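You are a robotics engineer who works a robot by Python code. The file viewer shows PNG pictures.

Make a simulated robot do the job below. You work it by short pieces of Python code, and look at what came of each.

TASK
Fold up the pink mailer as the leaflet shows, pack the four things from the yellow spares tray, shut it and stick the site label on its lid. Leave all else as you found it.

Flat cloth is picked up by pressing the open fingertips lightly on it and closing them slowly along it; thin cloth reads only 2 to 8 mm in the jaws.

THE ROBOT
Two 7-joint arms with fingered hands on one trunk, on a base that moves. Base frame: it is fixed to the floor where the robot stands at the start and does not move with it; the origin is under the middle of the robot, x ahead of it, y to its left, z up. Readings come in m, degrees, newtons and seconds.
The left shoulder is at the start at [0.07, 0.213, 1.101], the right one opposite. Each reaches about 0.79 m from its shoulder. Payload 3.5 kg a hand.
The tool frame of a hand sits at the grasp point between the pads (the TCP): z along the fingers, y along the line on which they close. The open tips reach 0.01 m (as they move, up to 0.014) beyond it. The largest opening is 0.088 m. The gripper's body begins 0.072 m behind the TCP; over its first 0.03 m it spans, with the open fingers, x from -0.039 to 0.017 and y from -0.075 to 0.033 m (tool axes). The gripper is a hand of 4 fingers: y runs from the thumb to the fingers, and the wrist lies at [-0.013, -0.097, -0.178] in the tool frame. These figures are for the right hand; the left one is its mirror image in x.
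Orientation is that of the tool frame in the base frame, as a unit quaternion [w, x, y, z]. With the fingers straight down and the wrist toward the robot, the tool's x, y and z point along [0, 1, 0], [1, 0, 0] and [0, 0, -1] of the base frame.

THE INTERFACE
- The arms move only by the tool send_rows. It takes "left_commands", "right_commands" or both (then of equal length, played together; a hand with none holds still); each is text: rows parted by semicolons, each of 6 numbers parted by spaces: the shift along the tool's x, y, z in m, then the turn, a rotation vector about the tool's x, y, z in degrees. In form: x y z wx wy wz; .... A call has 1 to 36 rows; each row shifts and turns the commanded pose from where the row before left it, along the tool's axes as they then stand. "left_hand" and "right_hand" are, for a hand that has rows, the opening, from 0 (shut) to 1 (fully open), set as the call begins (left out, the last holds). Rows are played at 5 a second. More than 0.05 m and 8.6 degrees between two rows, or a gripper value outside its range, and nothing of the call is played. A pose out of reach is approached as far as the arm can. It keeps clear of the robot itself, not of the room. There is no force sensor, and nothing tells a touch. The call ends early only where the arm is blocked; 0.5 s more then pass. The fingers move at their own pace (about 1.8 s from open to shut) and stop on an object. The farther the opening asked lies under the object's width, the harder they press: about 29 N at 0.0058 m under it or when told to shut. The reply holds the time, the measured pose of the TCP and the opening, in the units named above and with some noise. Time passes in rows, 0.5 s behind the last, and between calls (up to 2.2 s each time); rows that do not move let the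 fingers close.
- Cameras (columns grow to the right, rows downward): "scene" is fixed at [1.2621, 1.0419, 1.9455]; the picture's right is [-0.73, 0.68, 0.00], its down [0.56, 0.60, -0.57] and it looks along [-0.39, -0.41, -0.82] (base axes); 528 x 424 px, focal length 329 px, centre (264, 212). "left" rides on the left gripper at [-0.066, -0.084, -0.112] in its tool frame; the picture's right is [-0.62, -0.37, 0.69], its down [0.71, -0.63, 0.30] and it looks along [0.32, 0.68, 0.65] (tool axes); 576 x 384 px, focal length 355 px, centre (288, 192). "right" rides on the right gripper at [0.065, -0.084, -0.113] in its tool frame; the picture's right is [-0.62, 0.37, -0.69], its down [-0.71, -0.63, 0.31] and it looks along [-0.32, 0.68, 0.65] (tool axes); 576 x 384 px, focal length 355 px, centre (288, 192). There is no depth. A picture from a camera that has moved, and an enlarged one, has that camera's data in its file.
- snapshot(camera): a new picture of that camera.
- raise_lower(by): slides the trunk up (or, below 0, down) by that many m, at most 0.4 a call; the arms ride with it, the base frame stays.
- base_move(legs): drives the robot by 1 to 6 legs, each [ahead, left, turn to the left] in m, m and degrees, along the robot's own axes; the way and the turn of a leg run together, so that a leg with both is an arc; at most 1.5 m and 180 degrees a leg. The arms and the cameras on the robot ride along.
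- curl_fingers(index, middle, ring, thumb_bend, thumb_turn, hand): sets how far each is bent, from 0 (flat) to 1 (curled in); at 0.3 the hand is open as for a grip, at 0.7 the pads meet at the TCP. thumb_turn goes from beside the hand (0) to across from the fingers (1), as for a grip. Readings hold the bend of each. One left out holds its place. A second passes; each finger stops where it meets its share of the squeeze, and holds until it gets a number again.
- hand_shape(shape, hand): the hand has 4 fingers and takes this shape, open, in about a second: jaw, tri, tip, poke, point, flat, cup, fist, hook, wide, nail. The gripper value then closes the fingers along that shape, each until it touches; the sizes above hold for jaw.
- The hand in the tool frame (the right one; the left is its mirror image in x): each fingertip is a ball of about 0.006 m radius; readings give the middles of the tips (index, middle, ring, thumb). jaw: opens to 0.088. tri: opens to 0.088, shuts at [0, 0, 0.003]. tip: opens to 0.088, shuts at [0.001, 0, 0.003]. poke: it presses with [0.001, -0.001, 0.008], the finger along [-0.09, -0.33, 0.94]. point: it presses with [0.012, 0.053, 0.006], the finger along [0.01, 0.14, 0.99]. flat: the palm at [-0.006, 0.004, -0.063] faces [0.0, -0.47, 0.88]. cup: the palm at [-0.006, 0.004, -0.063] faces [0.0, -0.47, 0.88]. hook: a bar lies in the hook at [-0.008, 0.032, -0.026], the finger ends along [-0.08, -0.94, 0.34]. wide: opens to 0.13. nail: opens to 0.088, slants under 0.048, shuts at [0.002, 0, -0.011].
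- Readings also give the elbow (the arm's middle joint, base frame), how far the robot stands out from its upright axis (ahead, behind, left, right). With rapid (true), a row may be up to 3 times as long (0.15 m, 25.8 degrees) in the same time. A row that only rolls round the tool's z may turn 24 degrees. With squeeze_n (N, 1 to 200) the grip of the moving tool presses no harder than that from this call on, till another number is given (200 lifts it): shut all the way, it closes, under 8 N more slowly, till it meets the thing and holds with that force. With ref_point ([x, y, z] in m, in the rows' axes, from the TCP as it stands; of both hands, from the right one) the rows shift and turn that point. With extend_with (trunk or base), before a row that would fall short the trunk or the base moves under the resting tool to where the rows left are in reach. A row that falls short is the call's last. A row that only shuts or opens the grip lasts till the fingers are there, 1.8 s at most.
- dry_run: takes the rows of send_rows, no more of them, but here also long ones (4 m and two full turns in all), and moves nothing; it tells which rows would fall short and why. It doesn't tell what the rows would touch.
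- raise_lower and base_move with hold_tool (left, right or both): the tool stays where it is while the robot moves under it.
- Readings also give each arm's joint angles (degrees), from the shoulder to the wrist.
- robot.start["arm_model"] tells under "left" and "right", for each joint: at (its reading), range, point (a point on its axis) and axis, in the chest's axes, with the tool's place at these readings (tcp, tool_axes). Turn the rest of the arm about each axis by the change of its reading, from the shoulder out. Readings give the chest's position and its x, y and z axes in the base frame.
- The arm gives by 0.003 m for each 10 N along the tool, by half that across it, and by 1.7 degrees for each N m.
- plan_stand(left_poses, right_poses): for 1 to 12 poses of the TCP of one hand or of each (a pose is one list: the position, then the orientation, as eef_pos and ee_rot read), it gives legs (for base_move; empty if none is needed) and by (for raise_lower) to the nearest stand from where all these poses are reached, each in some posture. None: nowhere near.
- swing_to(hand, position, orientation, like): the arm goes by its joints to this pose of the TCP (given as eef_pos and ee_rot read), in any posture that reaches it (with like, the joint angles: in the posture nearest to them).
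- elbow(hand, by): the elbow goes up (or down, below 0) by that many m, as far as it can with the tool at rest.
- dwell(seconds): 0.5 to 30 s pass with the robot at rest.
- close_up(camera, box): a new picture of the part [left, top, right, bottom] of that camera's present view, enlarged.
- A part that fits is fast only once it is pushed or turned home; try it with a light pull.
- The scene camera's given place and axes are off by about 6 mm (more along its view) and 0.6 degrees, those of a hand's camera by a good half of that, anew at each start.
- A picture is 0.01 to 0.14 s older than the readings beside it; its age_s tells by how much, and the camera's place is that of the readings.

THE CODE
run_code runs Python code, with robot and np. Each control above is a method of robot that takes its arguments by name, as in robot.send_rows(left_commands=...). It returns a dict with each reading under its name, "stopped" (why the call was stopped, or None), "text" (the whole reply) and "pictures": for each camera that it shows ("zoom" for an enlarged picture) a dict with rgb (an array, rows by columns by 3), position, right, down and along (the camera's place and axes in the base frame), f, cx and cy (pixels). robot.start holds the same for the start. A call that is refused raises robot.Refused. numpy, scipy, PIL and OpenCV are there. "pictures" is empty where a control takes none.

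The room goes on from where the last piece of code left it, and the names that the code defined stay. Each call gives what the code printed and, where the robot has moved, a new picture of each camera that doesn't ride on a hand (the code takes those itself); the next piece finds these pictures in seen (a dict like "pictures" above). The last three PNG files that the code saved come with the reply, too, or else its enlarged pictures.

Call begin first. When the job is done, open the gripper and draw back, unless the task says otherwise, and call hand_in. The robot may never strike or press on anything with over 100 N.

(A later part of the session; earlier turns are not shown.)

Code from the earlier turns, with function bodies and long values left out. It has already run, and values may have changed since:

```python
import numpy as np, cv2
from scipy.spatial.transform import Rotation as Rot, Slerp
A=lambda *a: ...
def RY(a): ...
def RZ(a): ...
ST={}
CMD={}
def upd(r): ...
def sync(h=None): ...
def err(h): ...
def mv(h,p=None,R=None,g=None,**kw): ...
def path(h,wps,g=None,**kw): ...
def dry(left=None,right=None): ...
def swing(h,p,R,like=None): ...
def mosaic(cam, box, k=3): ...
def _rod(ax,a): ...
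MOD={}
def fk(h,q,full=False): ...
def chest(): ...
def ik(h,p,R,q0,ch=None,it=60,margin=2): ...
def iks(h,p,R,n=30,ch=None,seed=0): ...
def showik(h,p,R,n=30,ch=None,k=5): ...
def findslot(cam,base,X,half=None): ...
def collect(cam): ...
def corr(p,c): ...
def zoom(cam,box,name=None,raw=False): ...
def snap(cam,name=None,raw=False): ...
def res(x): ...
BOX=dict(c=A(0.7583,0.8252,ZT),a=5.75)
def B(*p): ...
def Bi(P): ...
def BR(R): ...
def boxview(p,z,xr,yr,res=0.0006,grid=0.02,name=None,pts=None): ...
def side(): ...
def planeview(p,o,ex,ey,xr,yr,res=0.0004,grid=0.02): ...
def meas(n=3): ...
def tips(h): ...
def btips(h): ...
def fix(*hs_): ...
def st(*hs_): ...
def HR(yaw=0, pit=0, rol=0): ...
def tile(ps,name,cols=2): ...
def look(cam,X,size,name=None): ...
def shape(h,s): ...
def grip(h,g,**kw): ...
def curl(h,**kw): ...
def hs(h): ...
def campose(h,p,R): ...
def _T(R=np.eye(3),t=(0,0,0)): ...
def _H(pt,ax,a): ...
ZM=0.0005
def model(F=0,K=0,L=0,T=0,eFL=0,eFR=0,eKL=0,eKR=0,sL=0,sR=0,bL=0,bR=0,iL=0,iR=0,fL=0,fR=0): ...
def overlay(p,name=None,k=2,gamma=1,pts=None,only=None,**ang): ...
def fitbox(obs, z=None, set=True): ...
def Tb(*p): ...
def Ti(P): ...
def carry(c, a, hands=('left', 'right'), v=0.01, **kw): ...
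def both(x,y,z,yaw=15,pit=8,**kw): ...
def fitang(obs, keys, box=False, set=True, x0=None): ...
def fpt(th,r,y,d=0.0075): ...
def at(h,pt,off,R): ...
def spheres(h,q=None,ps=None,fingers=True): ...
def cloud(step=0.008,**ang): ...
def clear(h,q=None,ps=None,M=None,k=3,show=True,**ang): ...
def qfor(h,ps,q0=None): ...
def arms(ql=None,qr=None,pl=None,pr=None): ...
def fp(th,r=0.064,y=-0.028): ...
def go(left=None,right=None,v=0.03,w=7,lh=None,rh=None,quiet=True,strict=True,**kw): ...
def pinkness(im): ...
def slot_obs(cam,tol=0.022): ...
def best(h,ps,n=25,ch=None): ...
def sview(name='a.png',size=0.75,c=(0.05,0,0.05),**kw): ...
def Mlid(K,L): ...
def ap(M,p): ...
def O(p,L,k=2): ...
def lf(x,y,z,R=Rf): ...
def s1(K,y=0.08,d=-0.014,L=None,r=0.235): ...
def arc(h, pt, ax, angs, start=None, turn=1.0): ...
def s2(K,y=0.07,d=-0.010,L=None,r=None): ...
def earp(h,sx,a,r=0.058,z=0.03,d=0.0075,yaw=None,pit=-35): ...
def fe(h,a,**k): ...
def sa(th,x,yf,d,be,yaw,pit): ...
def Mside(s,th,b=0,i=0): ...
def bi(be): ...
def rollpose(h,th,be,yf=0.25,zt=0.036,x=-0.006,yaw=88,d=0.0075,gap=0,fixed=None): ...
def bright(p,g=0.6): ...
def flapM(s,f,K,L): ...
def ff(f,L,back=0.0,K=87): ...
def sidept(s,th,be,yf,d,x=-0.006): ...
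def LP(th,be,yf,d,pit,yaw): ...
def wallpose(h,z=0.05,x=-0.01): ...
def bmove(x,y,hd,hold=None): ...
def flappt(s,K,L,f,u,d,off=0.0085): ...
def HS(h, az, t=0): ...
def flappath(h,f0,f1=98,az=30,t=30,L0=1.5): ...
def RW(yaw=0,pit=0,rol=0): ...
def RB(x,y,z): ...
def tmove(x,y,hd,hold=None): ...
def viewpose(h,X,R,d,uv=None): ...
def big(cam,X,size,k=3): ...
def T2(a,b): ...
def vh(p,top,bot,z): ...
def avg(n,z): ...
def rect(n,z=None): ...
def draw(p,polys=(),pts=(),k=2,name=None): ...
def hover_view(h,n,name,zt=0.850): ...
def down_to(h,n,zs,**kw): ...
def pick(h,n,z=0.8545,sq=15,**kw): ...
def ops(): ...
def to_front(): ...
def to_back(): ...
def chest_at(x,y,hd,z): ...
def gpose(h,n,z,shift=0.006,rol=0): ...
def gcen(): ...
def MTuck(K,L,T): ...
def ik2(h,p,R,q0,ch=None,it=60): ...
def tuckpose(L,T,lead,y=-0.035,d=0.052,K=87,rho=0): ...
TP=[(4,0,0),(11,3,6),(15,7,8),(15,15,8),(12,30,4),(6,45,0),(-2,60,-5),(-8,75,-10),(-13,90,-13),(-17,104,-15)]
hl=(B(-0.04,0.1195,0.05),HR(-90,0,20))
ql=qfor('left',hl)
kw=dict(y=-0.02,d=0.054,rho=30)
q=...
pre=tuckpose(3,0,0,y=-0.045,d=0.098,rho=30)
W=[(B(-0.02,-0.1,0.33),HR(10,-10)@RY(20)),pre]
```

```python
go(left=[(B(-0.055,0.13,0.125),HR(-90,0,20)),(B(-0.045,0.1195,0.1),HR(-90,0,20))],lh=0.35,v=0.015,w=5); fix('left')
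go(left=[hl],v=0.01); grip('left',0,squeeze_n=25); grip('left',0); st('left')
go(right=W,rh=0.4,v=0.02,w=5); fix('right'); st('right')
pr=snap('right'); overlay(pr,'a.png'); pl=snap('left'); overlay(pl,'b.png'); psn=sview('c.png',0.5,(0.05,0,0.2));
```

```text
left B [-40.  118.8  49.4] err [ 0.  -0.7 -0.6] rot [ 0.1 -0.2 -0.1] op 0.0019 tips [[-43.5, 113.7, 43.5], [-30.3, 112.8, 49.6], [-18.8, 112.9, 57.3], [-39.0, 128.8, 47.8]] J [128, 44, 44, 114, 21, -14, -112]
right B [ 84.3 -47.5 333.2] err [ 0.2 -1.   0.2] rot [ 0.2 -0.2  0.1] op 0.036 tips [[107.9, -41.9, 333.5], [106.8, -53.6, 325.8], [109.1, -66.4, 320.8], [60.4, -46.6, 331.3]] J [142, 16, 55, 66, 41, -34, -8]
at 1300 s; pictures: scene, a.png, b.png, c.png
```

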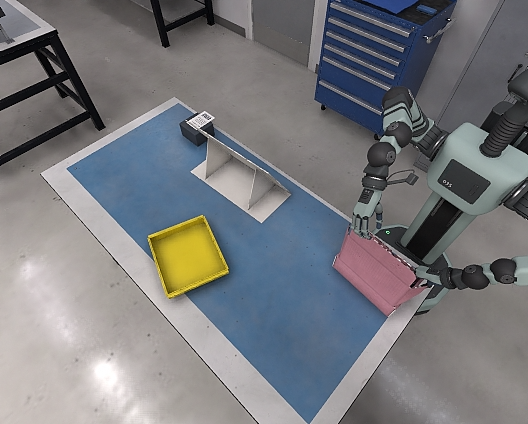

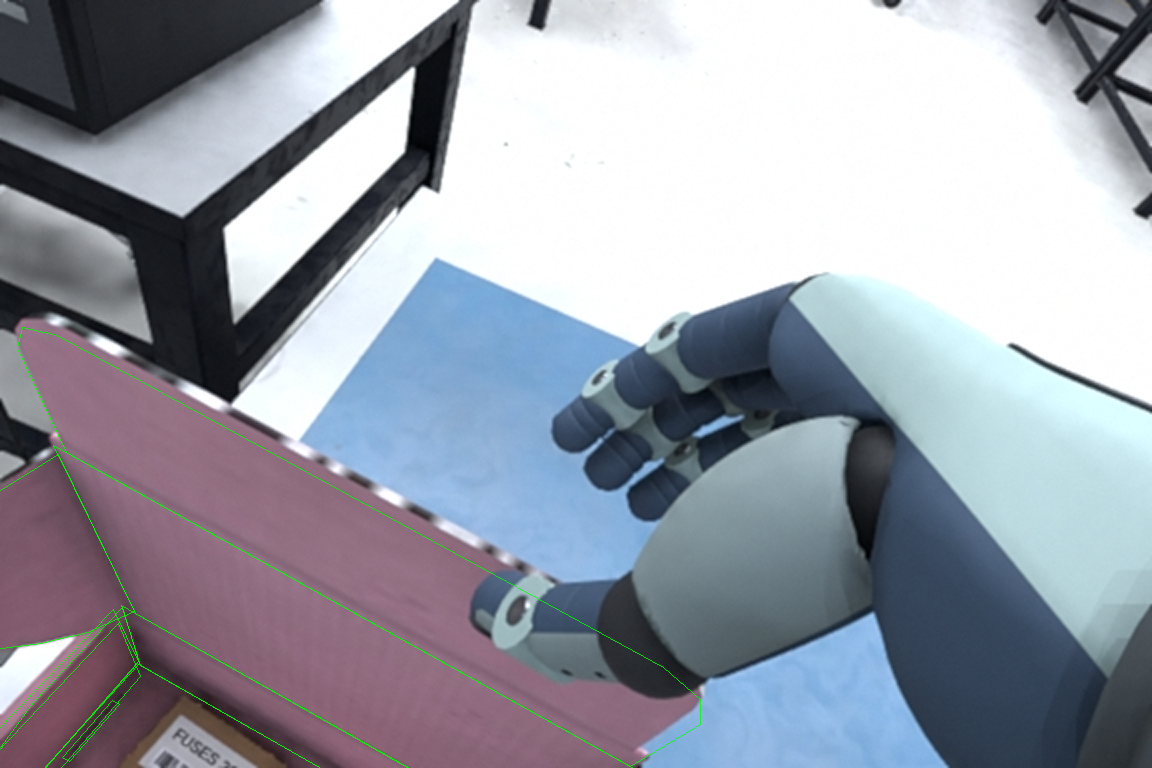

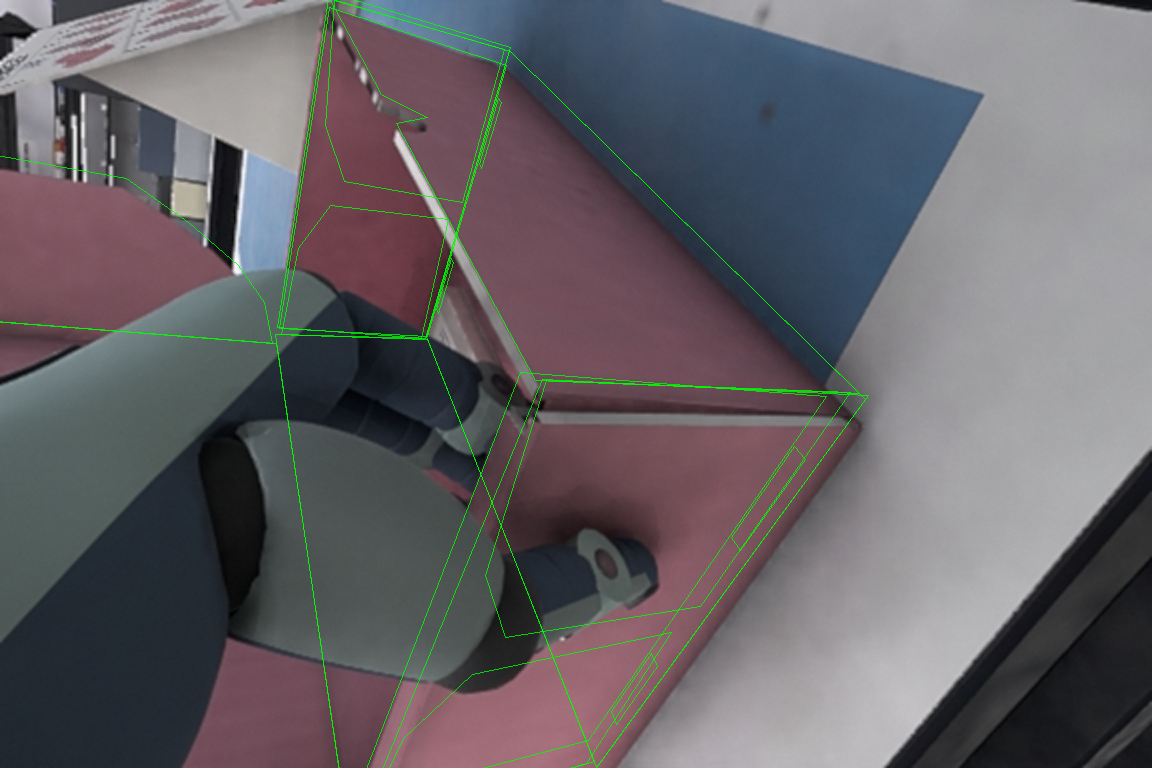

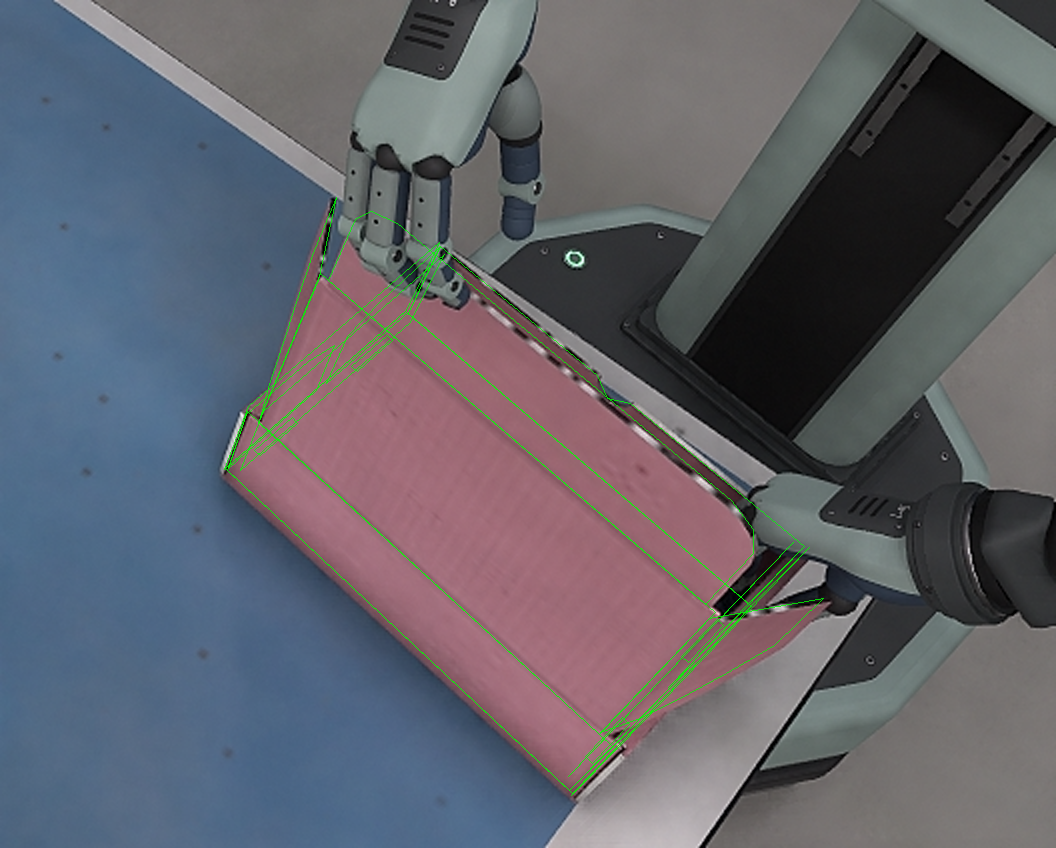

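```python
go(right=[tuckpose(3,0,0,**kw)],v=0.008); grip('right',0,squeeze_n=30); grip('right',0); st('right')
go(right=[tuckpose(L,T,ld,**kw) for L,T,ld in TP[1:6]],v=0.004,w=2.5); st()
L,T,_=TP[5]
overlay(snap('right'),'a.png',L=L,T=T); sview('c.png',0.5,(0.05,0,0.2),L=L,T=T);
```

```text
right B [ 84.8 -22.9 288.9] err [ 0.6 -1.4 -0.1] rot [-0.  -0.4  0.2] op 0.0 tips [[86.7, -17.8, 289.4], [87.9, -29.0, 281.8], [87.5, -42.1, 278.3], [78.0, -21.5, 288.3]] J [138, 16, 57, 73, 38, -26, -5]
left B [-39.6 118.6  49.5] err [ 0.4 -0.9 -0.5] rot [ 0.3 -0.2 -0.2] op 0.0012 tips [[-42.8, 113.3, 43.8], [-29.4, 112.9, 50.0], [-18.5, 112.6, 57.4], [-37.9, 129.7, 48.3]] J [128, 44, 44, 114, 21, -14, -112]
right B [ 30.1 -23.5 279.8] err [-3.7 -2.   9. ] rot [ 0.2 -0.4 -0.1] op 0.0 tips [[33.2, -17.3, 283.2], [37.6, -30.5, 275.8], [38.8, -42.2, 273.4], [27.0, -21.2, 276.5]] J [138, 34, 52, 122, 12, 47, -24]
at 1310 s; pictures: scene, a.png, c.png
```

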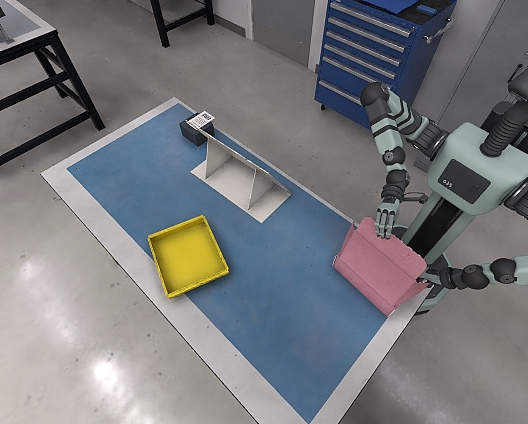

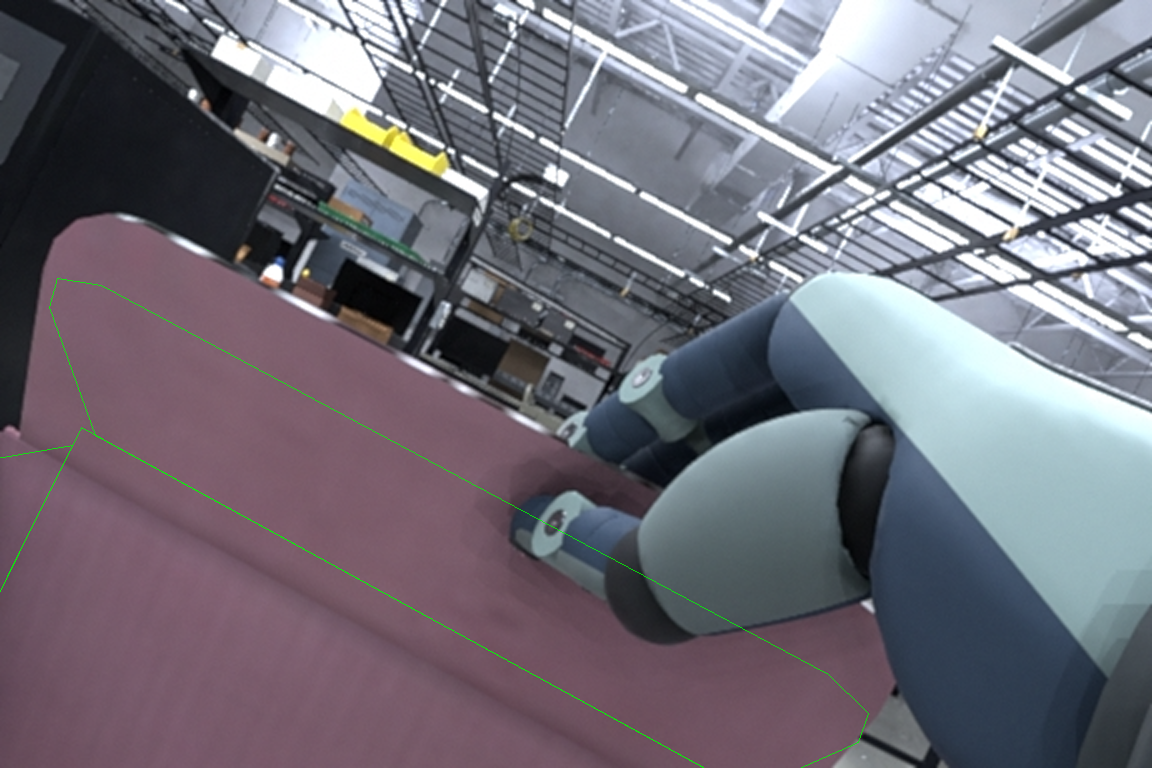

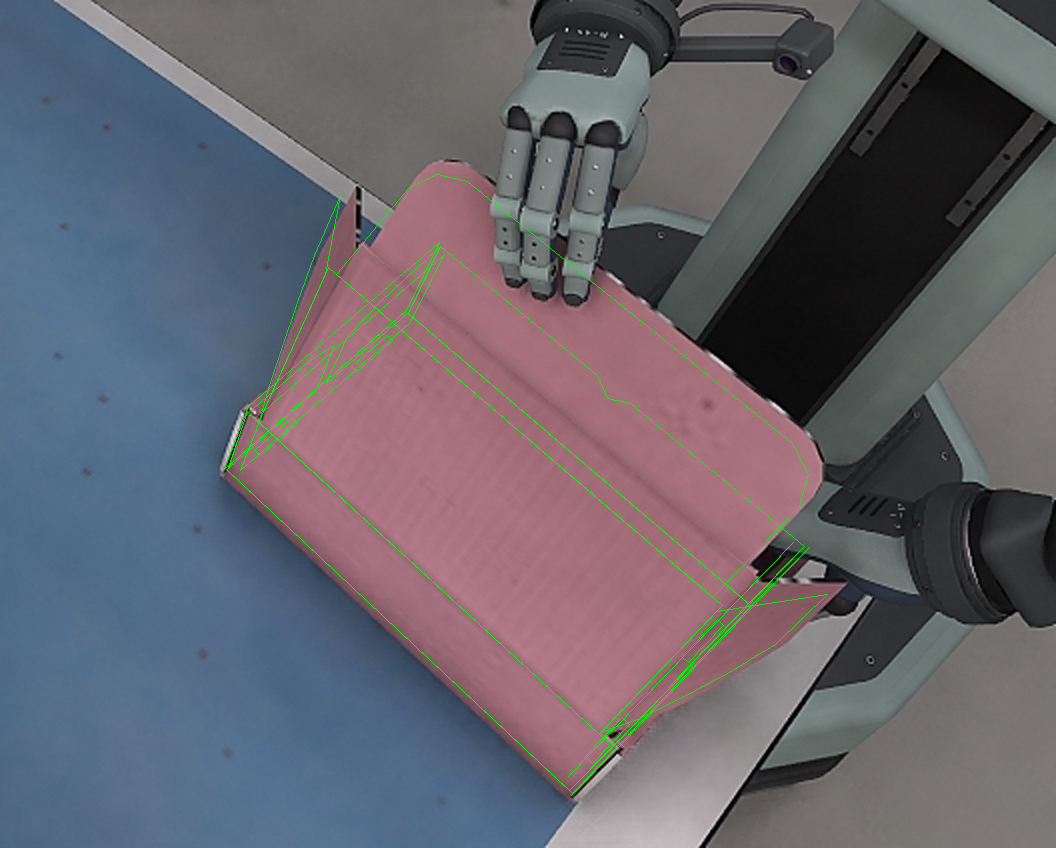

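```python
ps_=look('scene',B(0.05,0,0.2),0.5); pr=snap('right'); meas(1); st('right')
overlay(ps_,'c.png',L=15,T=12); overlay(pr,'a.png',L=15,T=12)
go(right=[tuckpose(14,22,14,**kw)],v=0.003,w=2.5); meas(2); st('right')
sview('b.png',0.5,(0.05,0,0.2),L=14,T=22);
```

```text
right B [ 30.1 -23.5 279.8] err [-3.7 -2.   9. ] rot [ 0.2 -0.4 -0.1] op 0.0 tips [[33.2, -17.3, 283.2], [37.6, -30.5, 275.8], [38.8, -42.2, 273.4], [27.0, -21.2, 276.5]] J [138, 34, 52, 122, 11, 47, -24]
right B [ 22.8 -23.1 279.4] err [-0.7 -1.6  2.3] rot [ 0.   0.1 -0.3] op 0.0 tips [[25.9, -17.0, 282.8], [29.1, -29.3, 275.8], [31.3, -41.9, 272.9], [19.6, -21.6, 275.6]] J [140, 35, 54, 124, 17, 47, -20]
at 1313 s; pictures: scene, c.png, a.png, b.png
```

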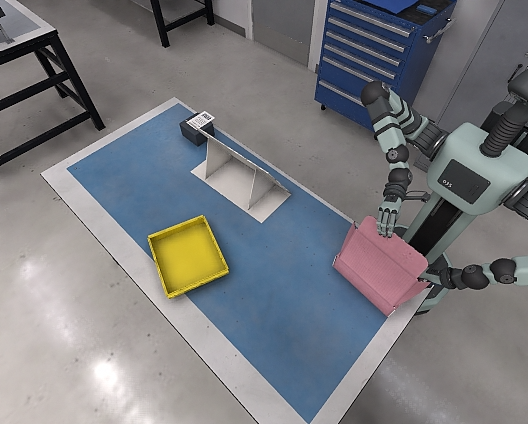

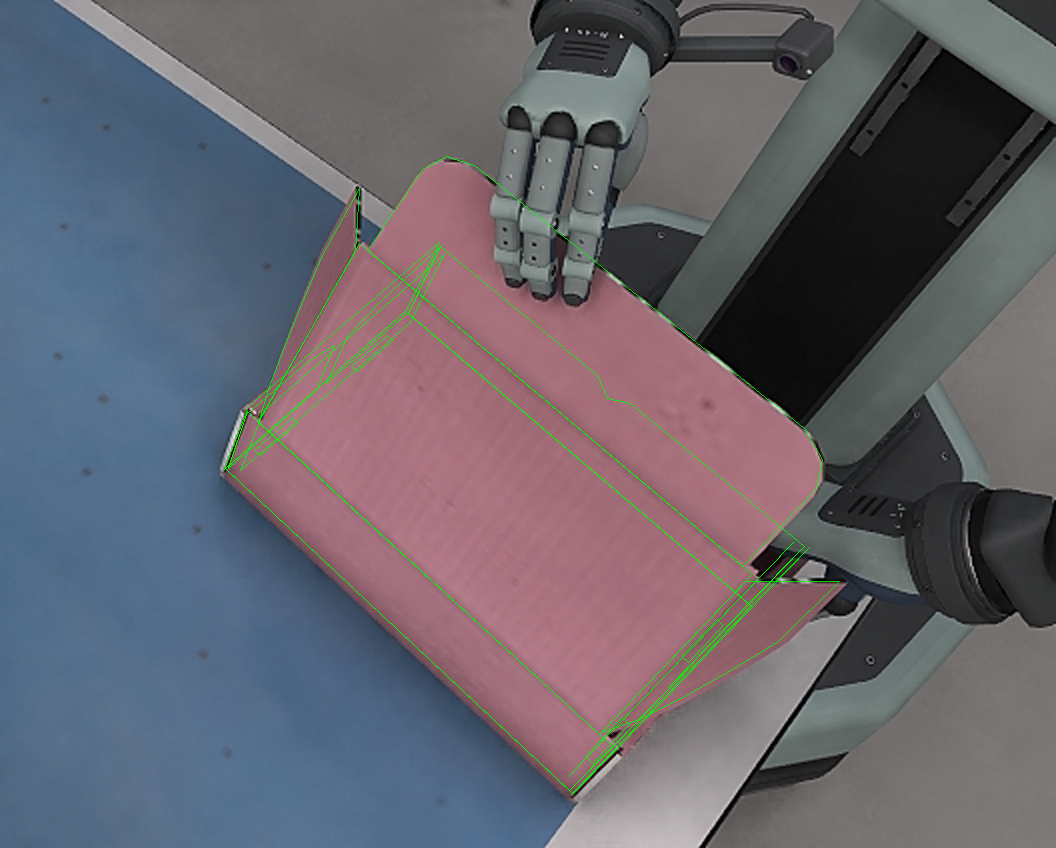

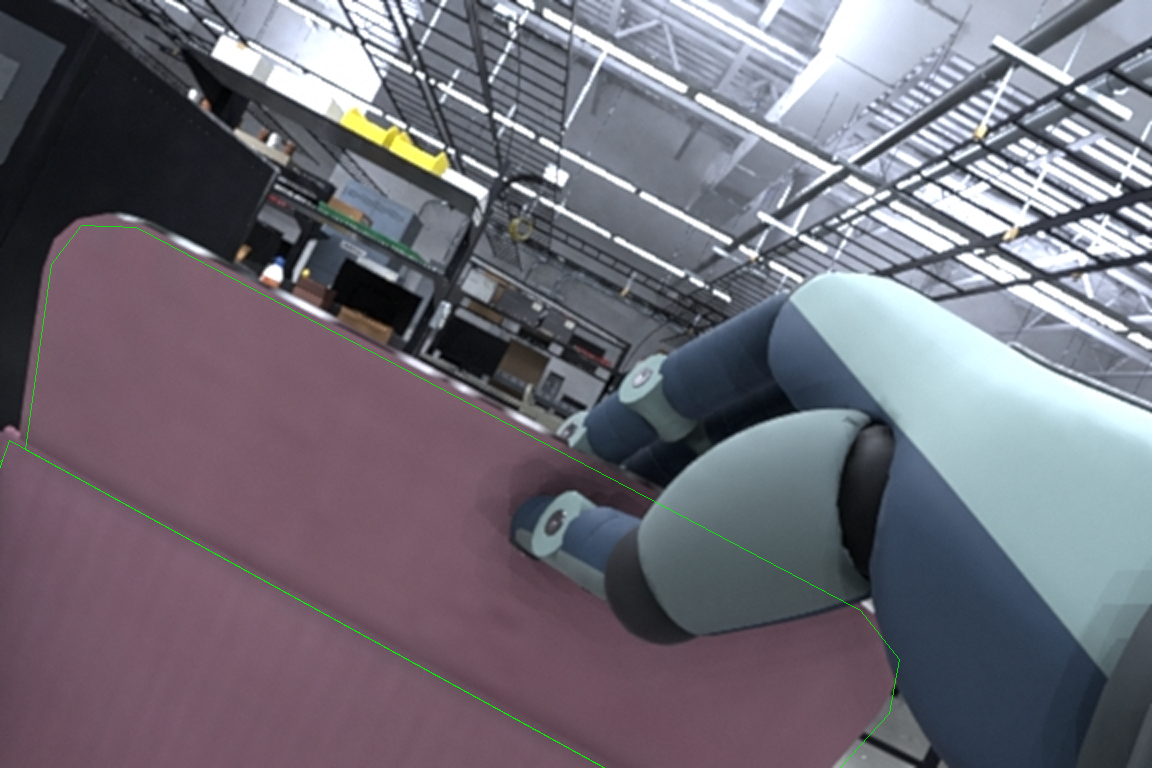

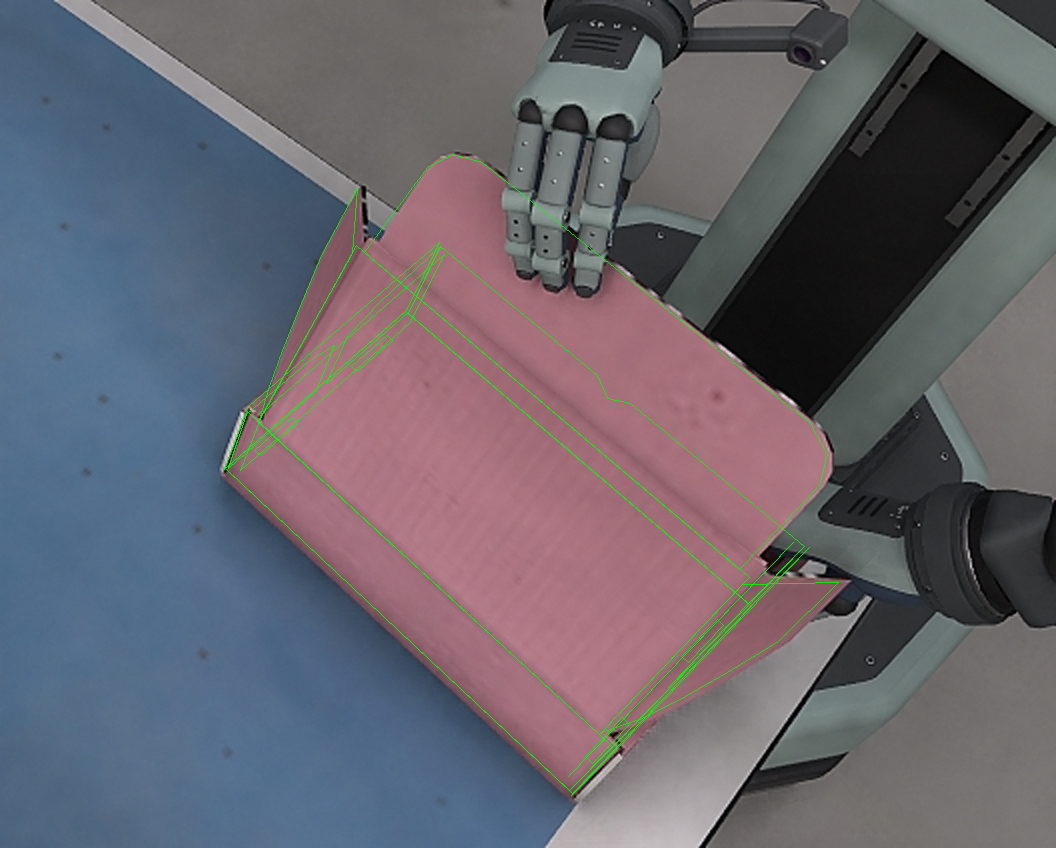

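```python
def force(h,base=(0,0,0)):
    e=err(h)[0]-RZ(BOX['a'])@A(base)/1000; z=CMD[h][1][:,2]; al=e@z
    return (al*z*3333+(e-al*z)*6667)@RZ(BOX['a'])
TQ=[(15,17,24),(13,22,26),(11,27,26),(8,33,25),(5,39,23),(2,46,20)]
for L,T,ld in TQ:
    go(right=[tuckpose(L,T,ld,**kw)],v=0.003,w=2.5); F=force('right',(0.6,-1.4,-0.1)); print(L,T,np.round(F),btips('right').tolist(),ST['right_opening'])
    if np.linalg.norm(F)>32: break
overlay(snap('right'),'a.png',L=L,T=T); sview('c.png',0.5,(0.05,0,0.2),L=L,T=T);
```

```text
15 17 [4. 2. 8.] [[27.7, -17.0, 283.6], [31.1, -29.2, 275.2], [33.6, -41.1, 273.1], [21.7, -19.9, 274.9]] 0.0
13 22 [-9.  7.  4.] [[27.6, -16.6, 282.9], [31.8, -28.8, 274.9], [34.4, -40.7, 273.0], [22.5, -19.5, 273.7]] 0.0
11 27 [-9.  6. 13.] [[29.5, -17.1, 284.0], [34.2, -29.3, 276.1], [36.0, -43.6, 273.7], [24.9, -20.0, 274.5]] 0.0
8 33 [-12.   9.  11.] [[34.4, -16.6, 282.9], [39.4, -28.8, 275.3], [41.3, -43.1, 273.0], [30.2, -19.5, 273.3]] 0.0
5 39 [-11.   7.  18.] [[40.0, -17.2, 282.9], [45.1, -29.3, 275.3], [49.0, -42.4, 273.0], [35.9, -20.0, 273.2]] 0.0
2 46 [-14.   8.  25.] [[44.1, -17.4, 281.6], [49.3, -29.6, 274.1], [53.9, -43.8, 271.3], [40.2, -20.3, 271.8]] 0.0
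at 1318 s; pictures: scene, a.png, c.png
```

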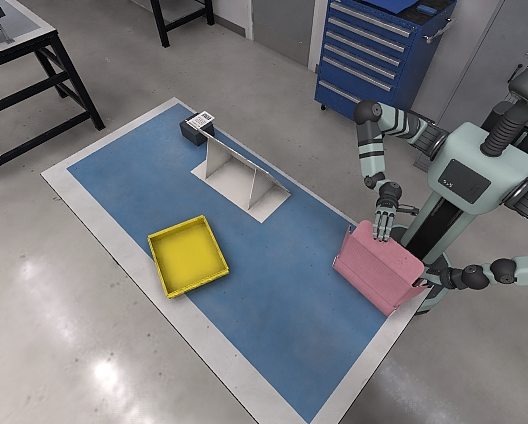

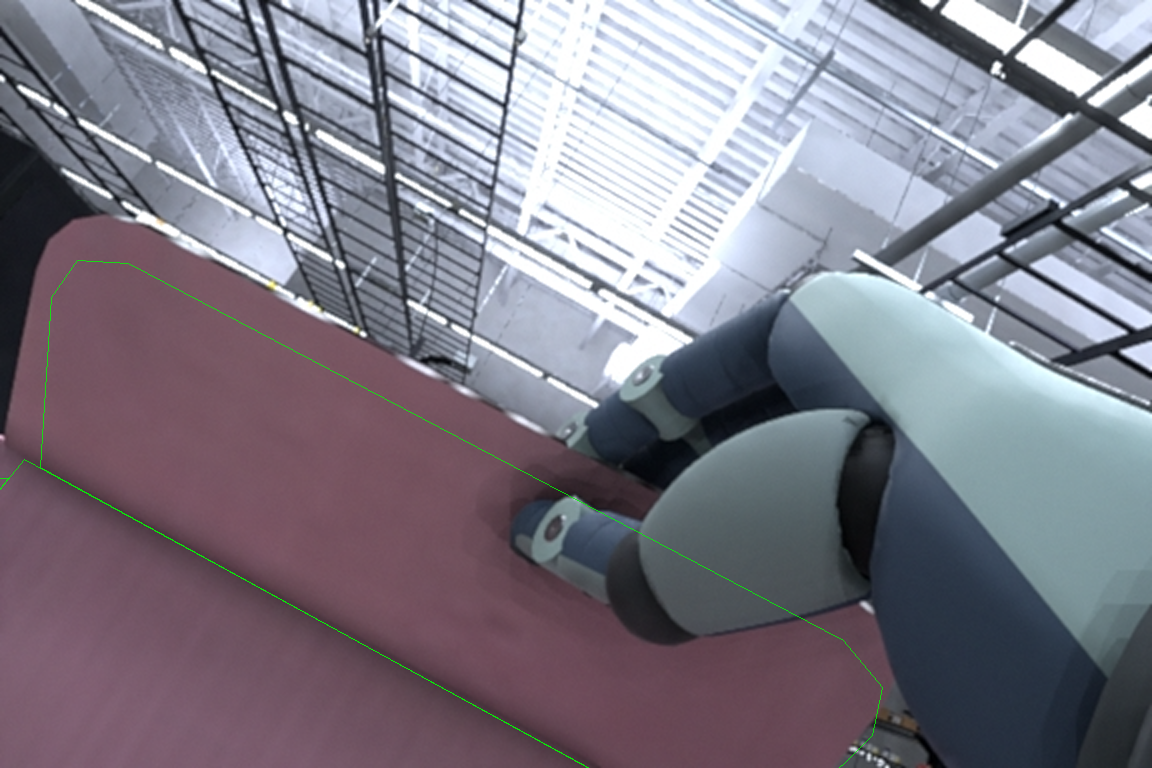

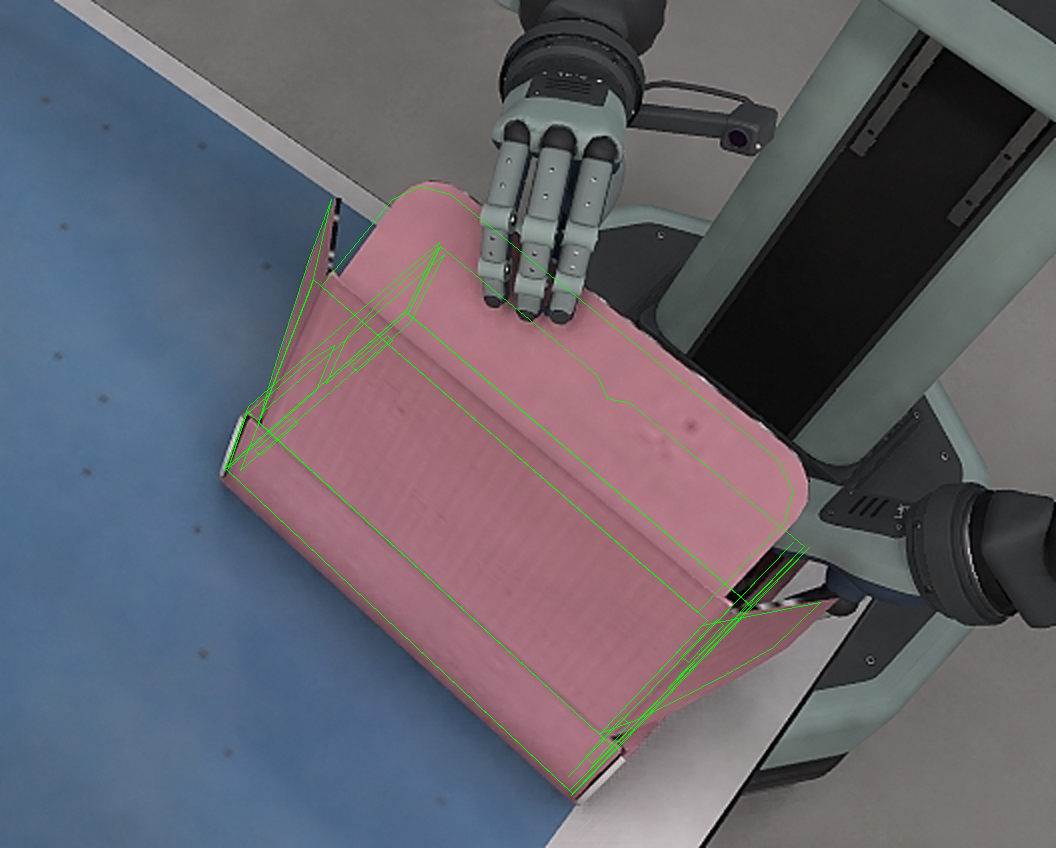

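```python
go(right=[tuckpose(2,44,25,**kw)],rh=0,squeeze_n=18,v=0.003,w=2.5); print(np.round(force('right',(0.6,-1.4,-0.1))))
TQ=[(0,51,24),(-2,58,22),(-5,65,19),(-7,72,15)]
for L,T,ld in TQ:
    go(right=[tuckpose(L,T,ld,**kw)],v=0.003,w=2.5); F=force('right',(0.6,-1.4,-0.1)); print(L,T,np.round(F),btips('right').tolist(),ST['right_opening'])
    if np.linalg.norm(F)>35: break
st()
overlay(snap('right'),'a.png',L=L,T=T); sview('c.png',0.5,(0.05,0,0.2),L=L,T=T);
```

```text
[-10.   6.  22.]
0 51 [-13.  11.  18.] [[46.9, -15.9, 276.4], [53.6, -28.7, 271.0], [57.4, -41.7, 269.2], [45.9, -19.9, 265.6]] 0.0001
-2 58 [-8. 12. 30.] [[50.1, -15.6, 273.9], [57.0, -28.4, 268.8], [60.9, -41.4, 267.2], [49.8, -19.5, 263.1]] 0.0002
-5 65 [-6. 13. 20.] [[56.6, -15.1, 268.2], [63.7, -27.8, 263.3], [67.5, -41.6, 262.9], [56.2, -20.5, 257.1]] 0.0001
-7 72 [ 1.  7. 26.] [[60.8, -14.7, 264.2], [66.7, -26.0, 262.1], [71.5, -42.3, 259.2], [60.5, -21.1, 253.1]] 0.0009
left B [-40.  119.1  49.3] err [ 0.  -0.4 -0.7] rot [ 0.1 -0.2 -0.1] op 0.0011 tips [[-43.1, 113.8, 43.7], [-29.7, 113.4, 49.8], [-17.4, 113.1, 57.2], [-38.2, 130.2, 48.1]] J [128, 45, 45, 114, 22, -14, -112]
right B [ 60.6 -21.8 260.7] err [ 0.7 -0.3  3.8] rot [ 0.2 -0.1 -0.2] op 0.0009 tips [[60.8, -14.7, 264.2], [66.7, -26.0, 262.1], [71.5, -42.3, 259.2], [60.5, -21.1, 253.1]] J [107, 29, 46, 110, -73, 45, -107]
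at 1323 s; pictures: scene, a.png, c.png
```

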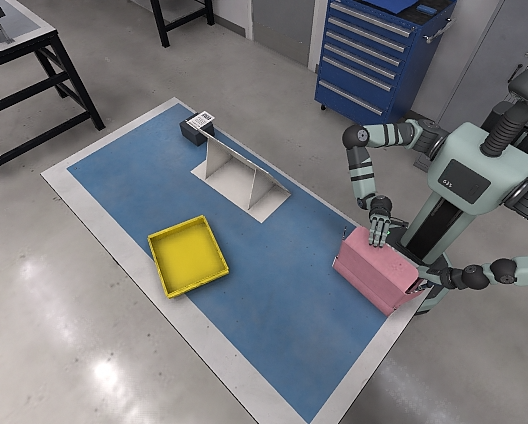

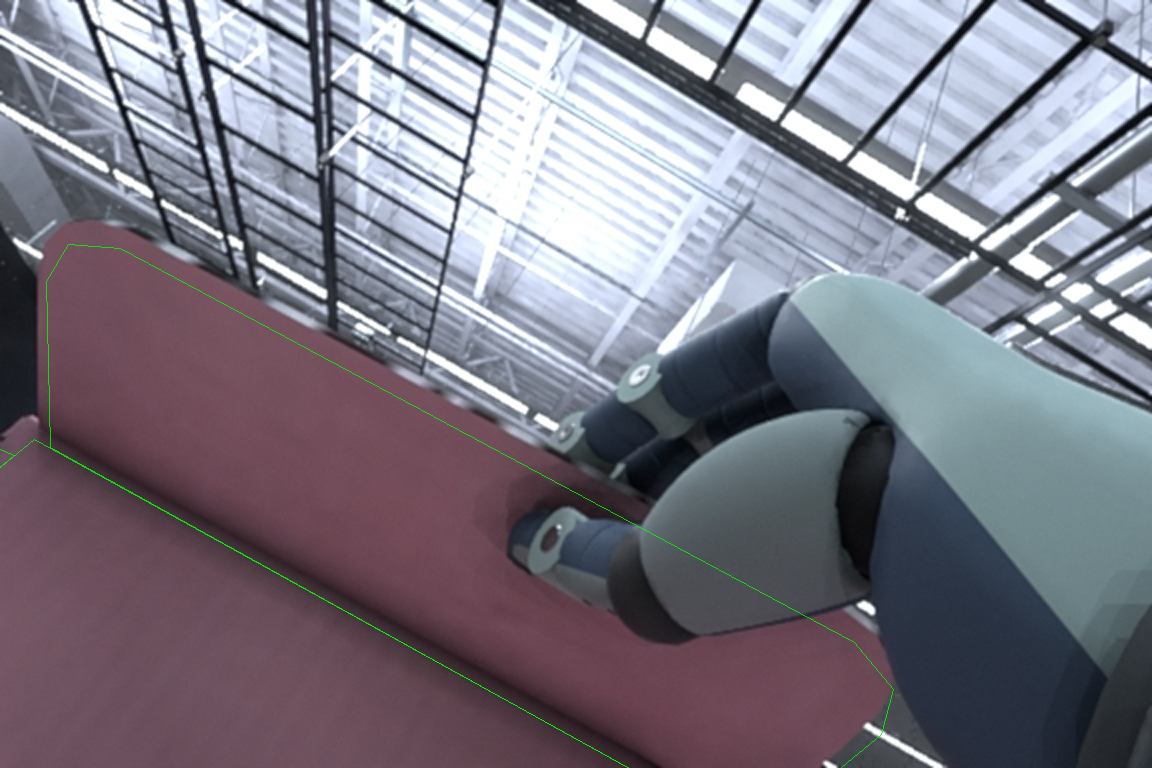

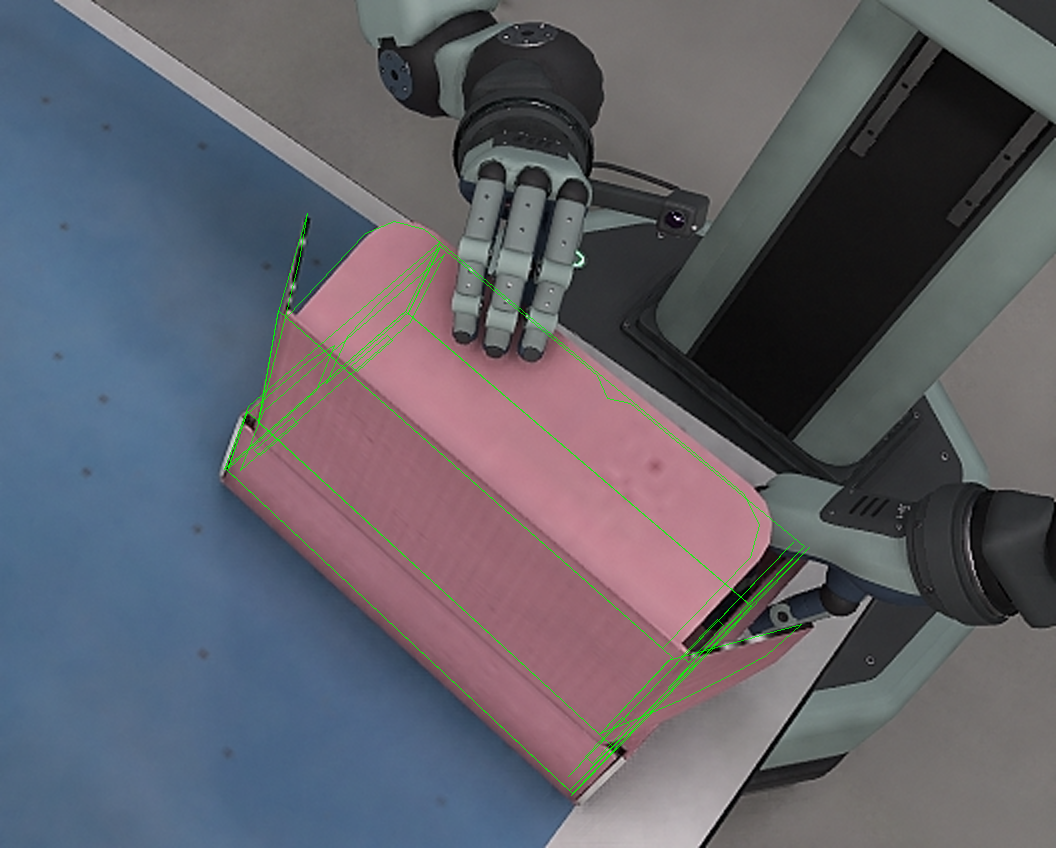

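```python
go(right=[tuckpose(-6,70,16,**kw)],rh=0,squeeze_n=8,v=0.003,w=2.5); grip('right',0); print(np.round(force('right')),btips('right').tolist())
TQ=[(-7,77,12),(-8,84,7),(-9,91,2)]
dry(right=[tuckpose(L,T,ld,**kw) for L,T,ld in TQ+[(-10,98,-3),(-10,104,-8)]])
for L,T,ld in TQ:
    go(right=[tuckpose(L,T,ld,**kw)],v=0.003,w=2.5); F=force('right'); print(L,T,np.round(F),btips('right').tolist(),ST['right_opening'])
    if np.linalg.norm(F)>35: break
st()
overlay(snap('right'),'a.png',L=L,T=T); sview('c.png',0.5,(0.05,0,0.2),L=L,T=T); overlay(snap('left'),'b.png',L=L,T=T);
```

```text
[ 2.  0. 17.] [[58.7, -15.4, 263.2], [65.6, -28.1, 261.7], [70.0, -42.5, 259.5], [57.5, -21.1, 251.8]]
every row is in reach
right fingertips at the last pose, as now bent (base frame): [[0.71, 0.928, 1.074], [0.717, 0.915, 1.072], [0.721, 0.901, 1.071], [0.71, 0.923, 1.062]]
-7 77 [-3. -5. 19.] [[56.1, -17.9, 258.8], [64.1, -29.4, 257.0], [68.6, -43.8, 255.0], [56.3, -22.3, 246.8]] 0.0008
-8 84 [ 2. -3. 13.] [[58.5, -17.5, 250.4], [66.0, -28.7, 250.2], [70.8, -42.4, 248.9], [59.6, -21.8, 240.0]] 0.0005
-9 91 [ 2. -8. 20.] [[59.0, -17.2, 245.9], [66.9, -29.5, 245.4], [71.6, -43.5, 243.7], [60.6, -22.6, 235.1]] 0.0
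left B [-40.3 118.9  49.4] err [-0.3 -0.6 -0.6] rot [ 0.1 -0.2 -0.1] op 0.0015 tips [[-43.4, 113.5, 43.8], [-30.0, 113.1, 50.5], [-18.2, 112.3, 57.3], [-38.5, 130.0, 48.2]] J [128, 45, 45, 114, 22, -14, -112]
right B [ 59.3 -23.  243.9] err [-0.3 -1.5  3.2] rot [ 0.3 -0.1  0.2] op 0.0 tips [[59.0, -17.2, 245.9], [66.9, -29.5, 245.4], [71.6, -43.5, 243.7], [60.6, -22.6, 235.1]] J [95, 32, 56, 107, -73, 35, -116]
at 1327 s; pictures: scene, a.png, c.png, b.png
```

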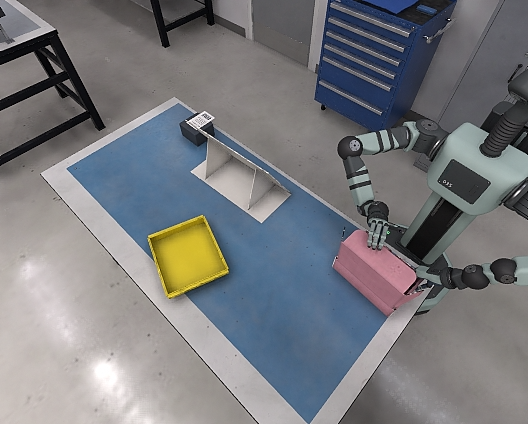

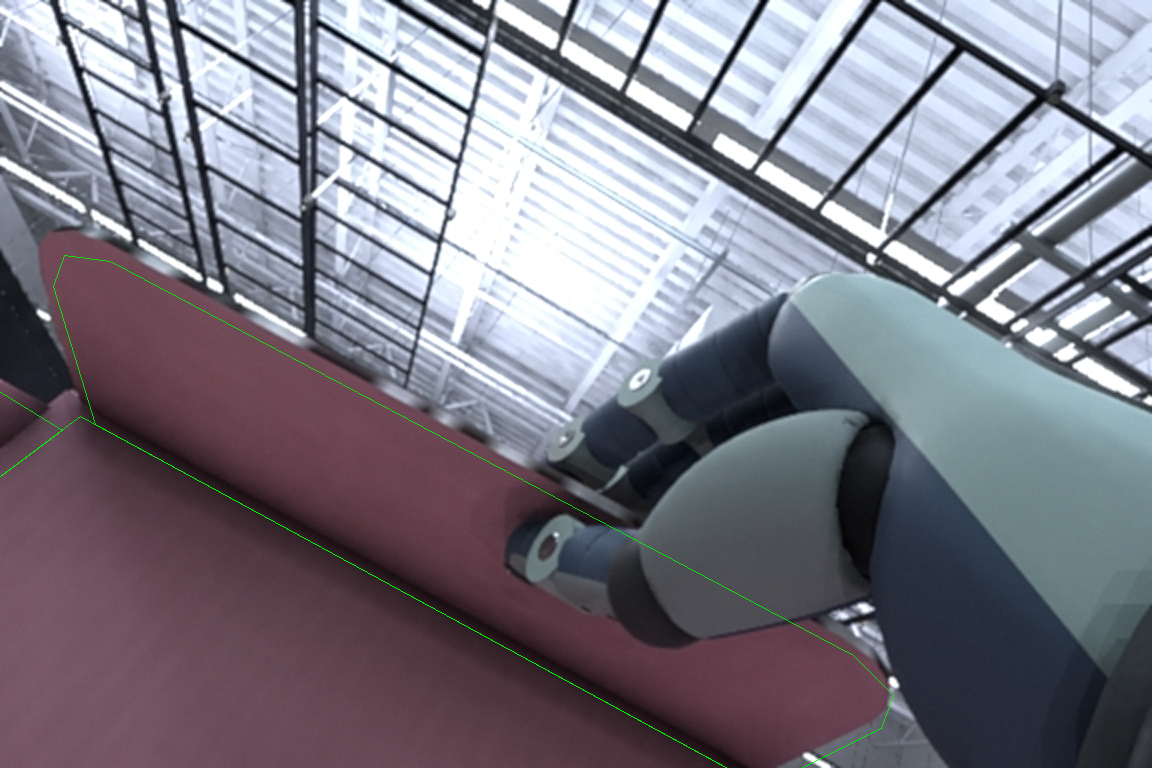

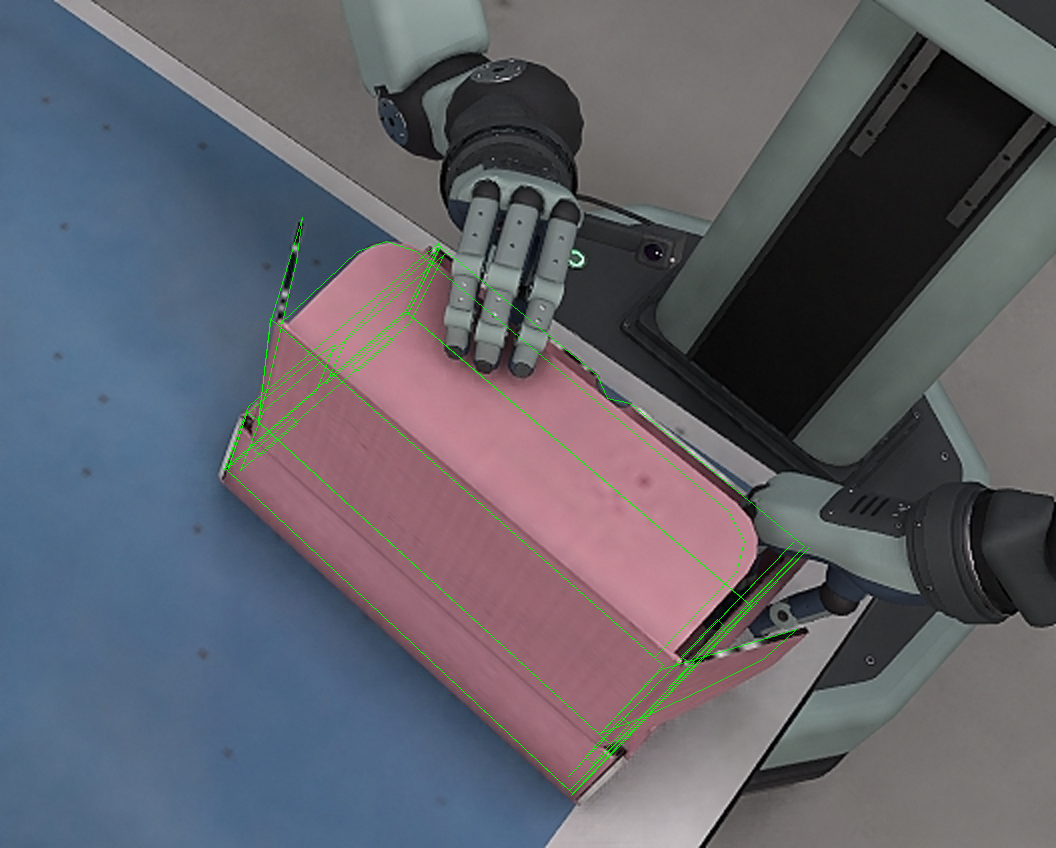

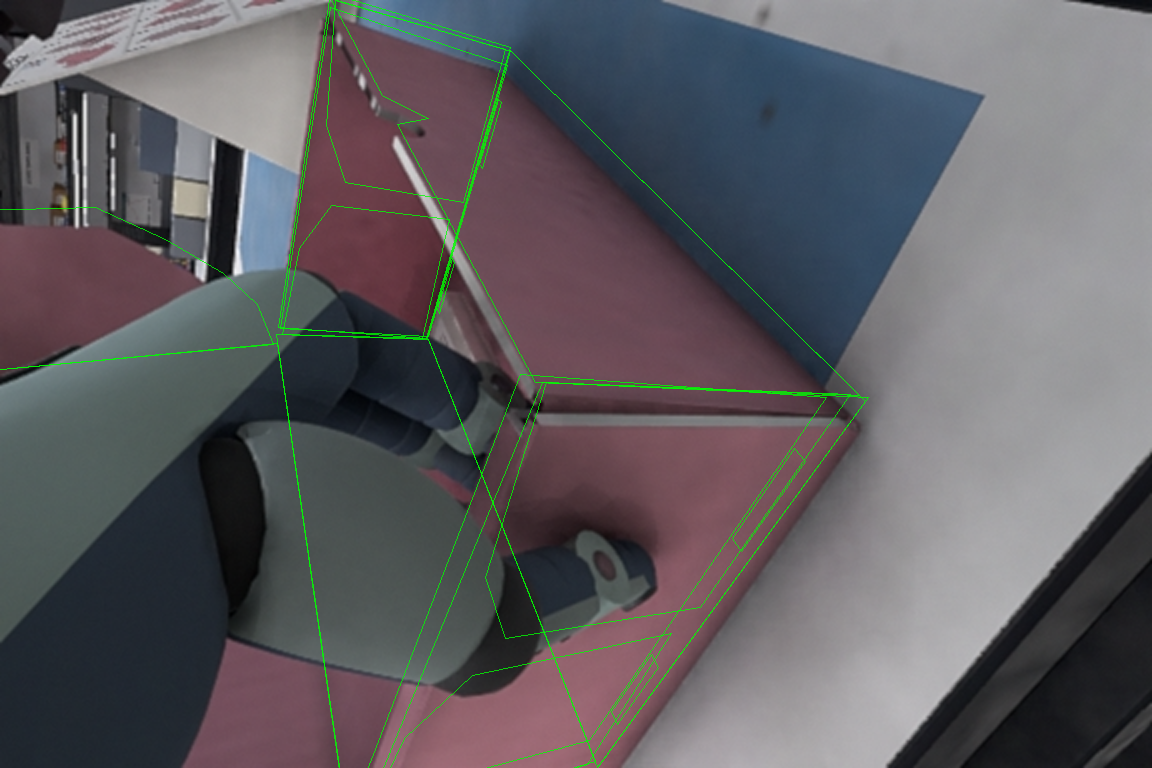

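```python
go(right=[tuckpose(L,T,ld,**kw) for L,T,ld in[(-9,98,-3),(-9,106,-9)]],v=0.003,w=2.5); print(np.round(force('right')))
overlay(snap('right'),'a.png',K=84,L=-6,T=102)
go(right=[tuckpose(L,T,ld,**kw) for L,T,ld in[(-6,95,-5),(-3,83,0),(0,72,2)]],v=0.004,w=3); print(np.round(force('right')))
grip('right',0.4,squeeze_n=200)
p,R=CMD['right']; go(right=[(p-R[:,2]*0.055,R)],v=0.01)
pr=snap('right'); overlay(pr,'b.png',K=86,L=0,T=70); psn=sview('c.png',0.5,(0.05,0,0.2),K=86,L=0,T=70);
```

```text
[-1.  5. 19.]
[ 5. -4.  7.]
at 1334 s; pictures: scene, a.png, b.png, c.png
```

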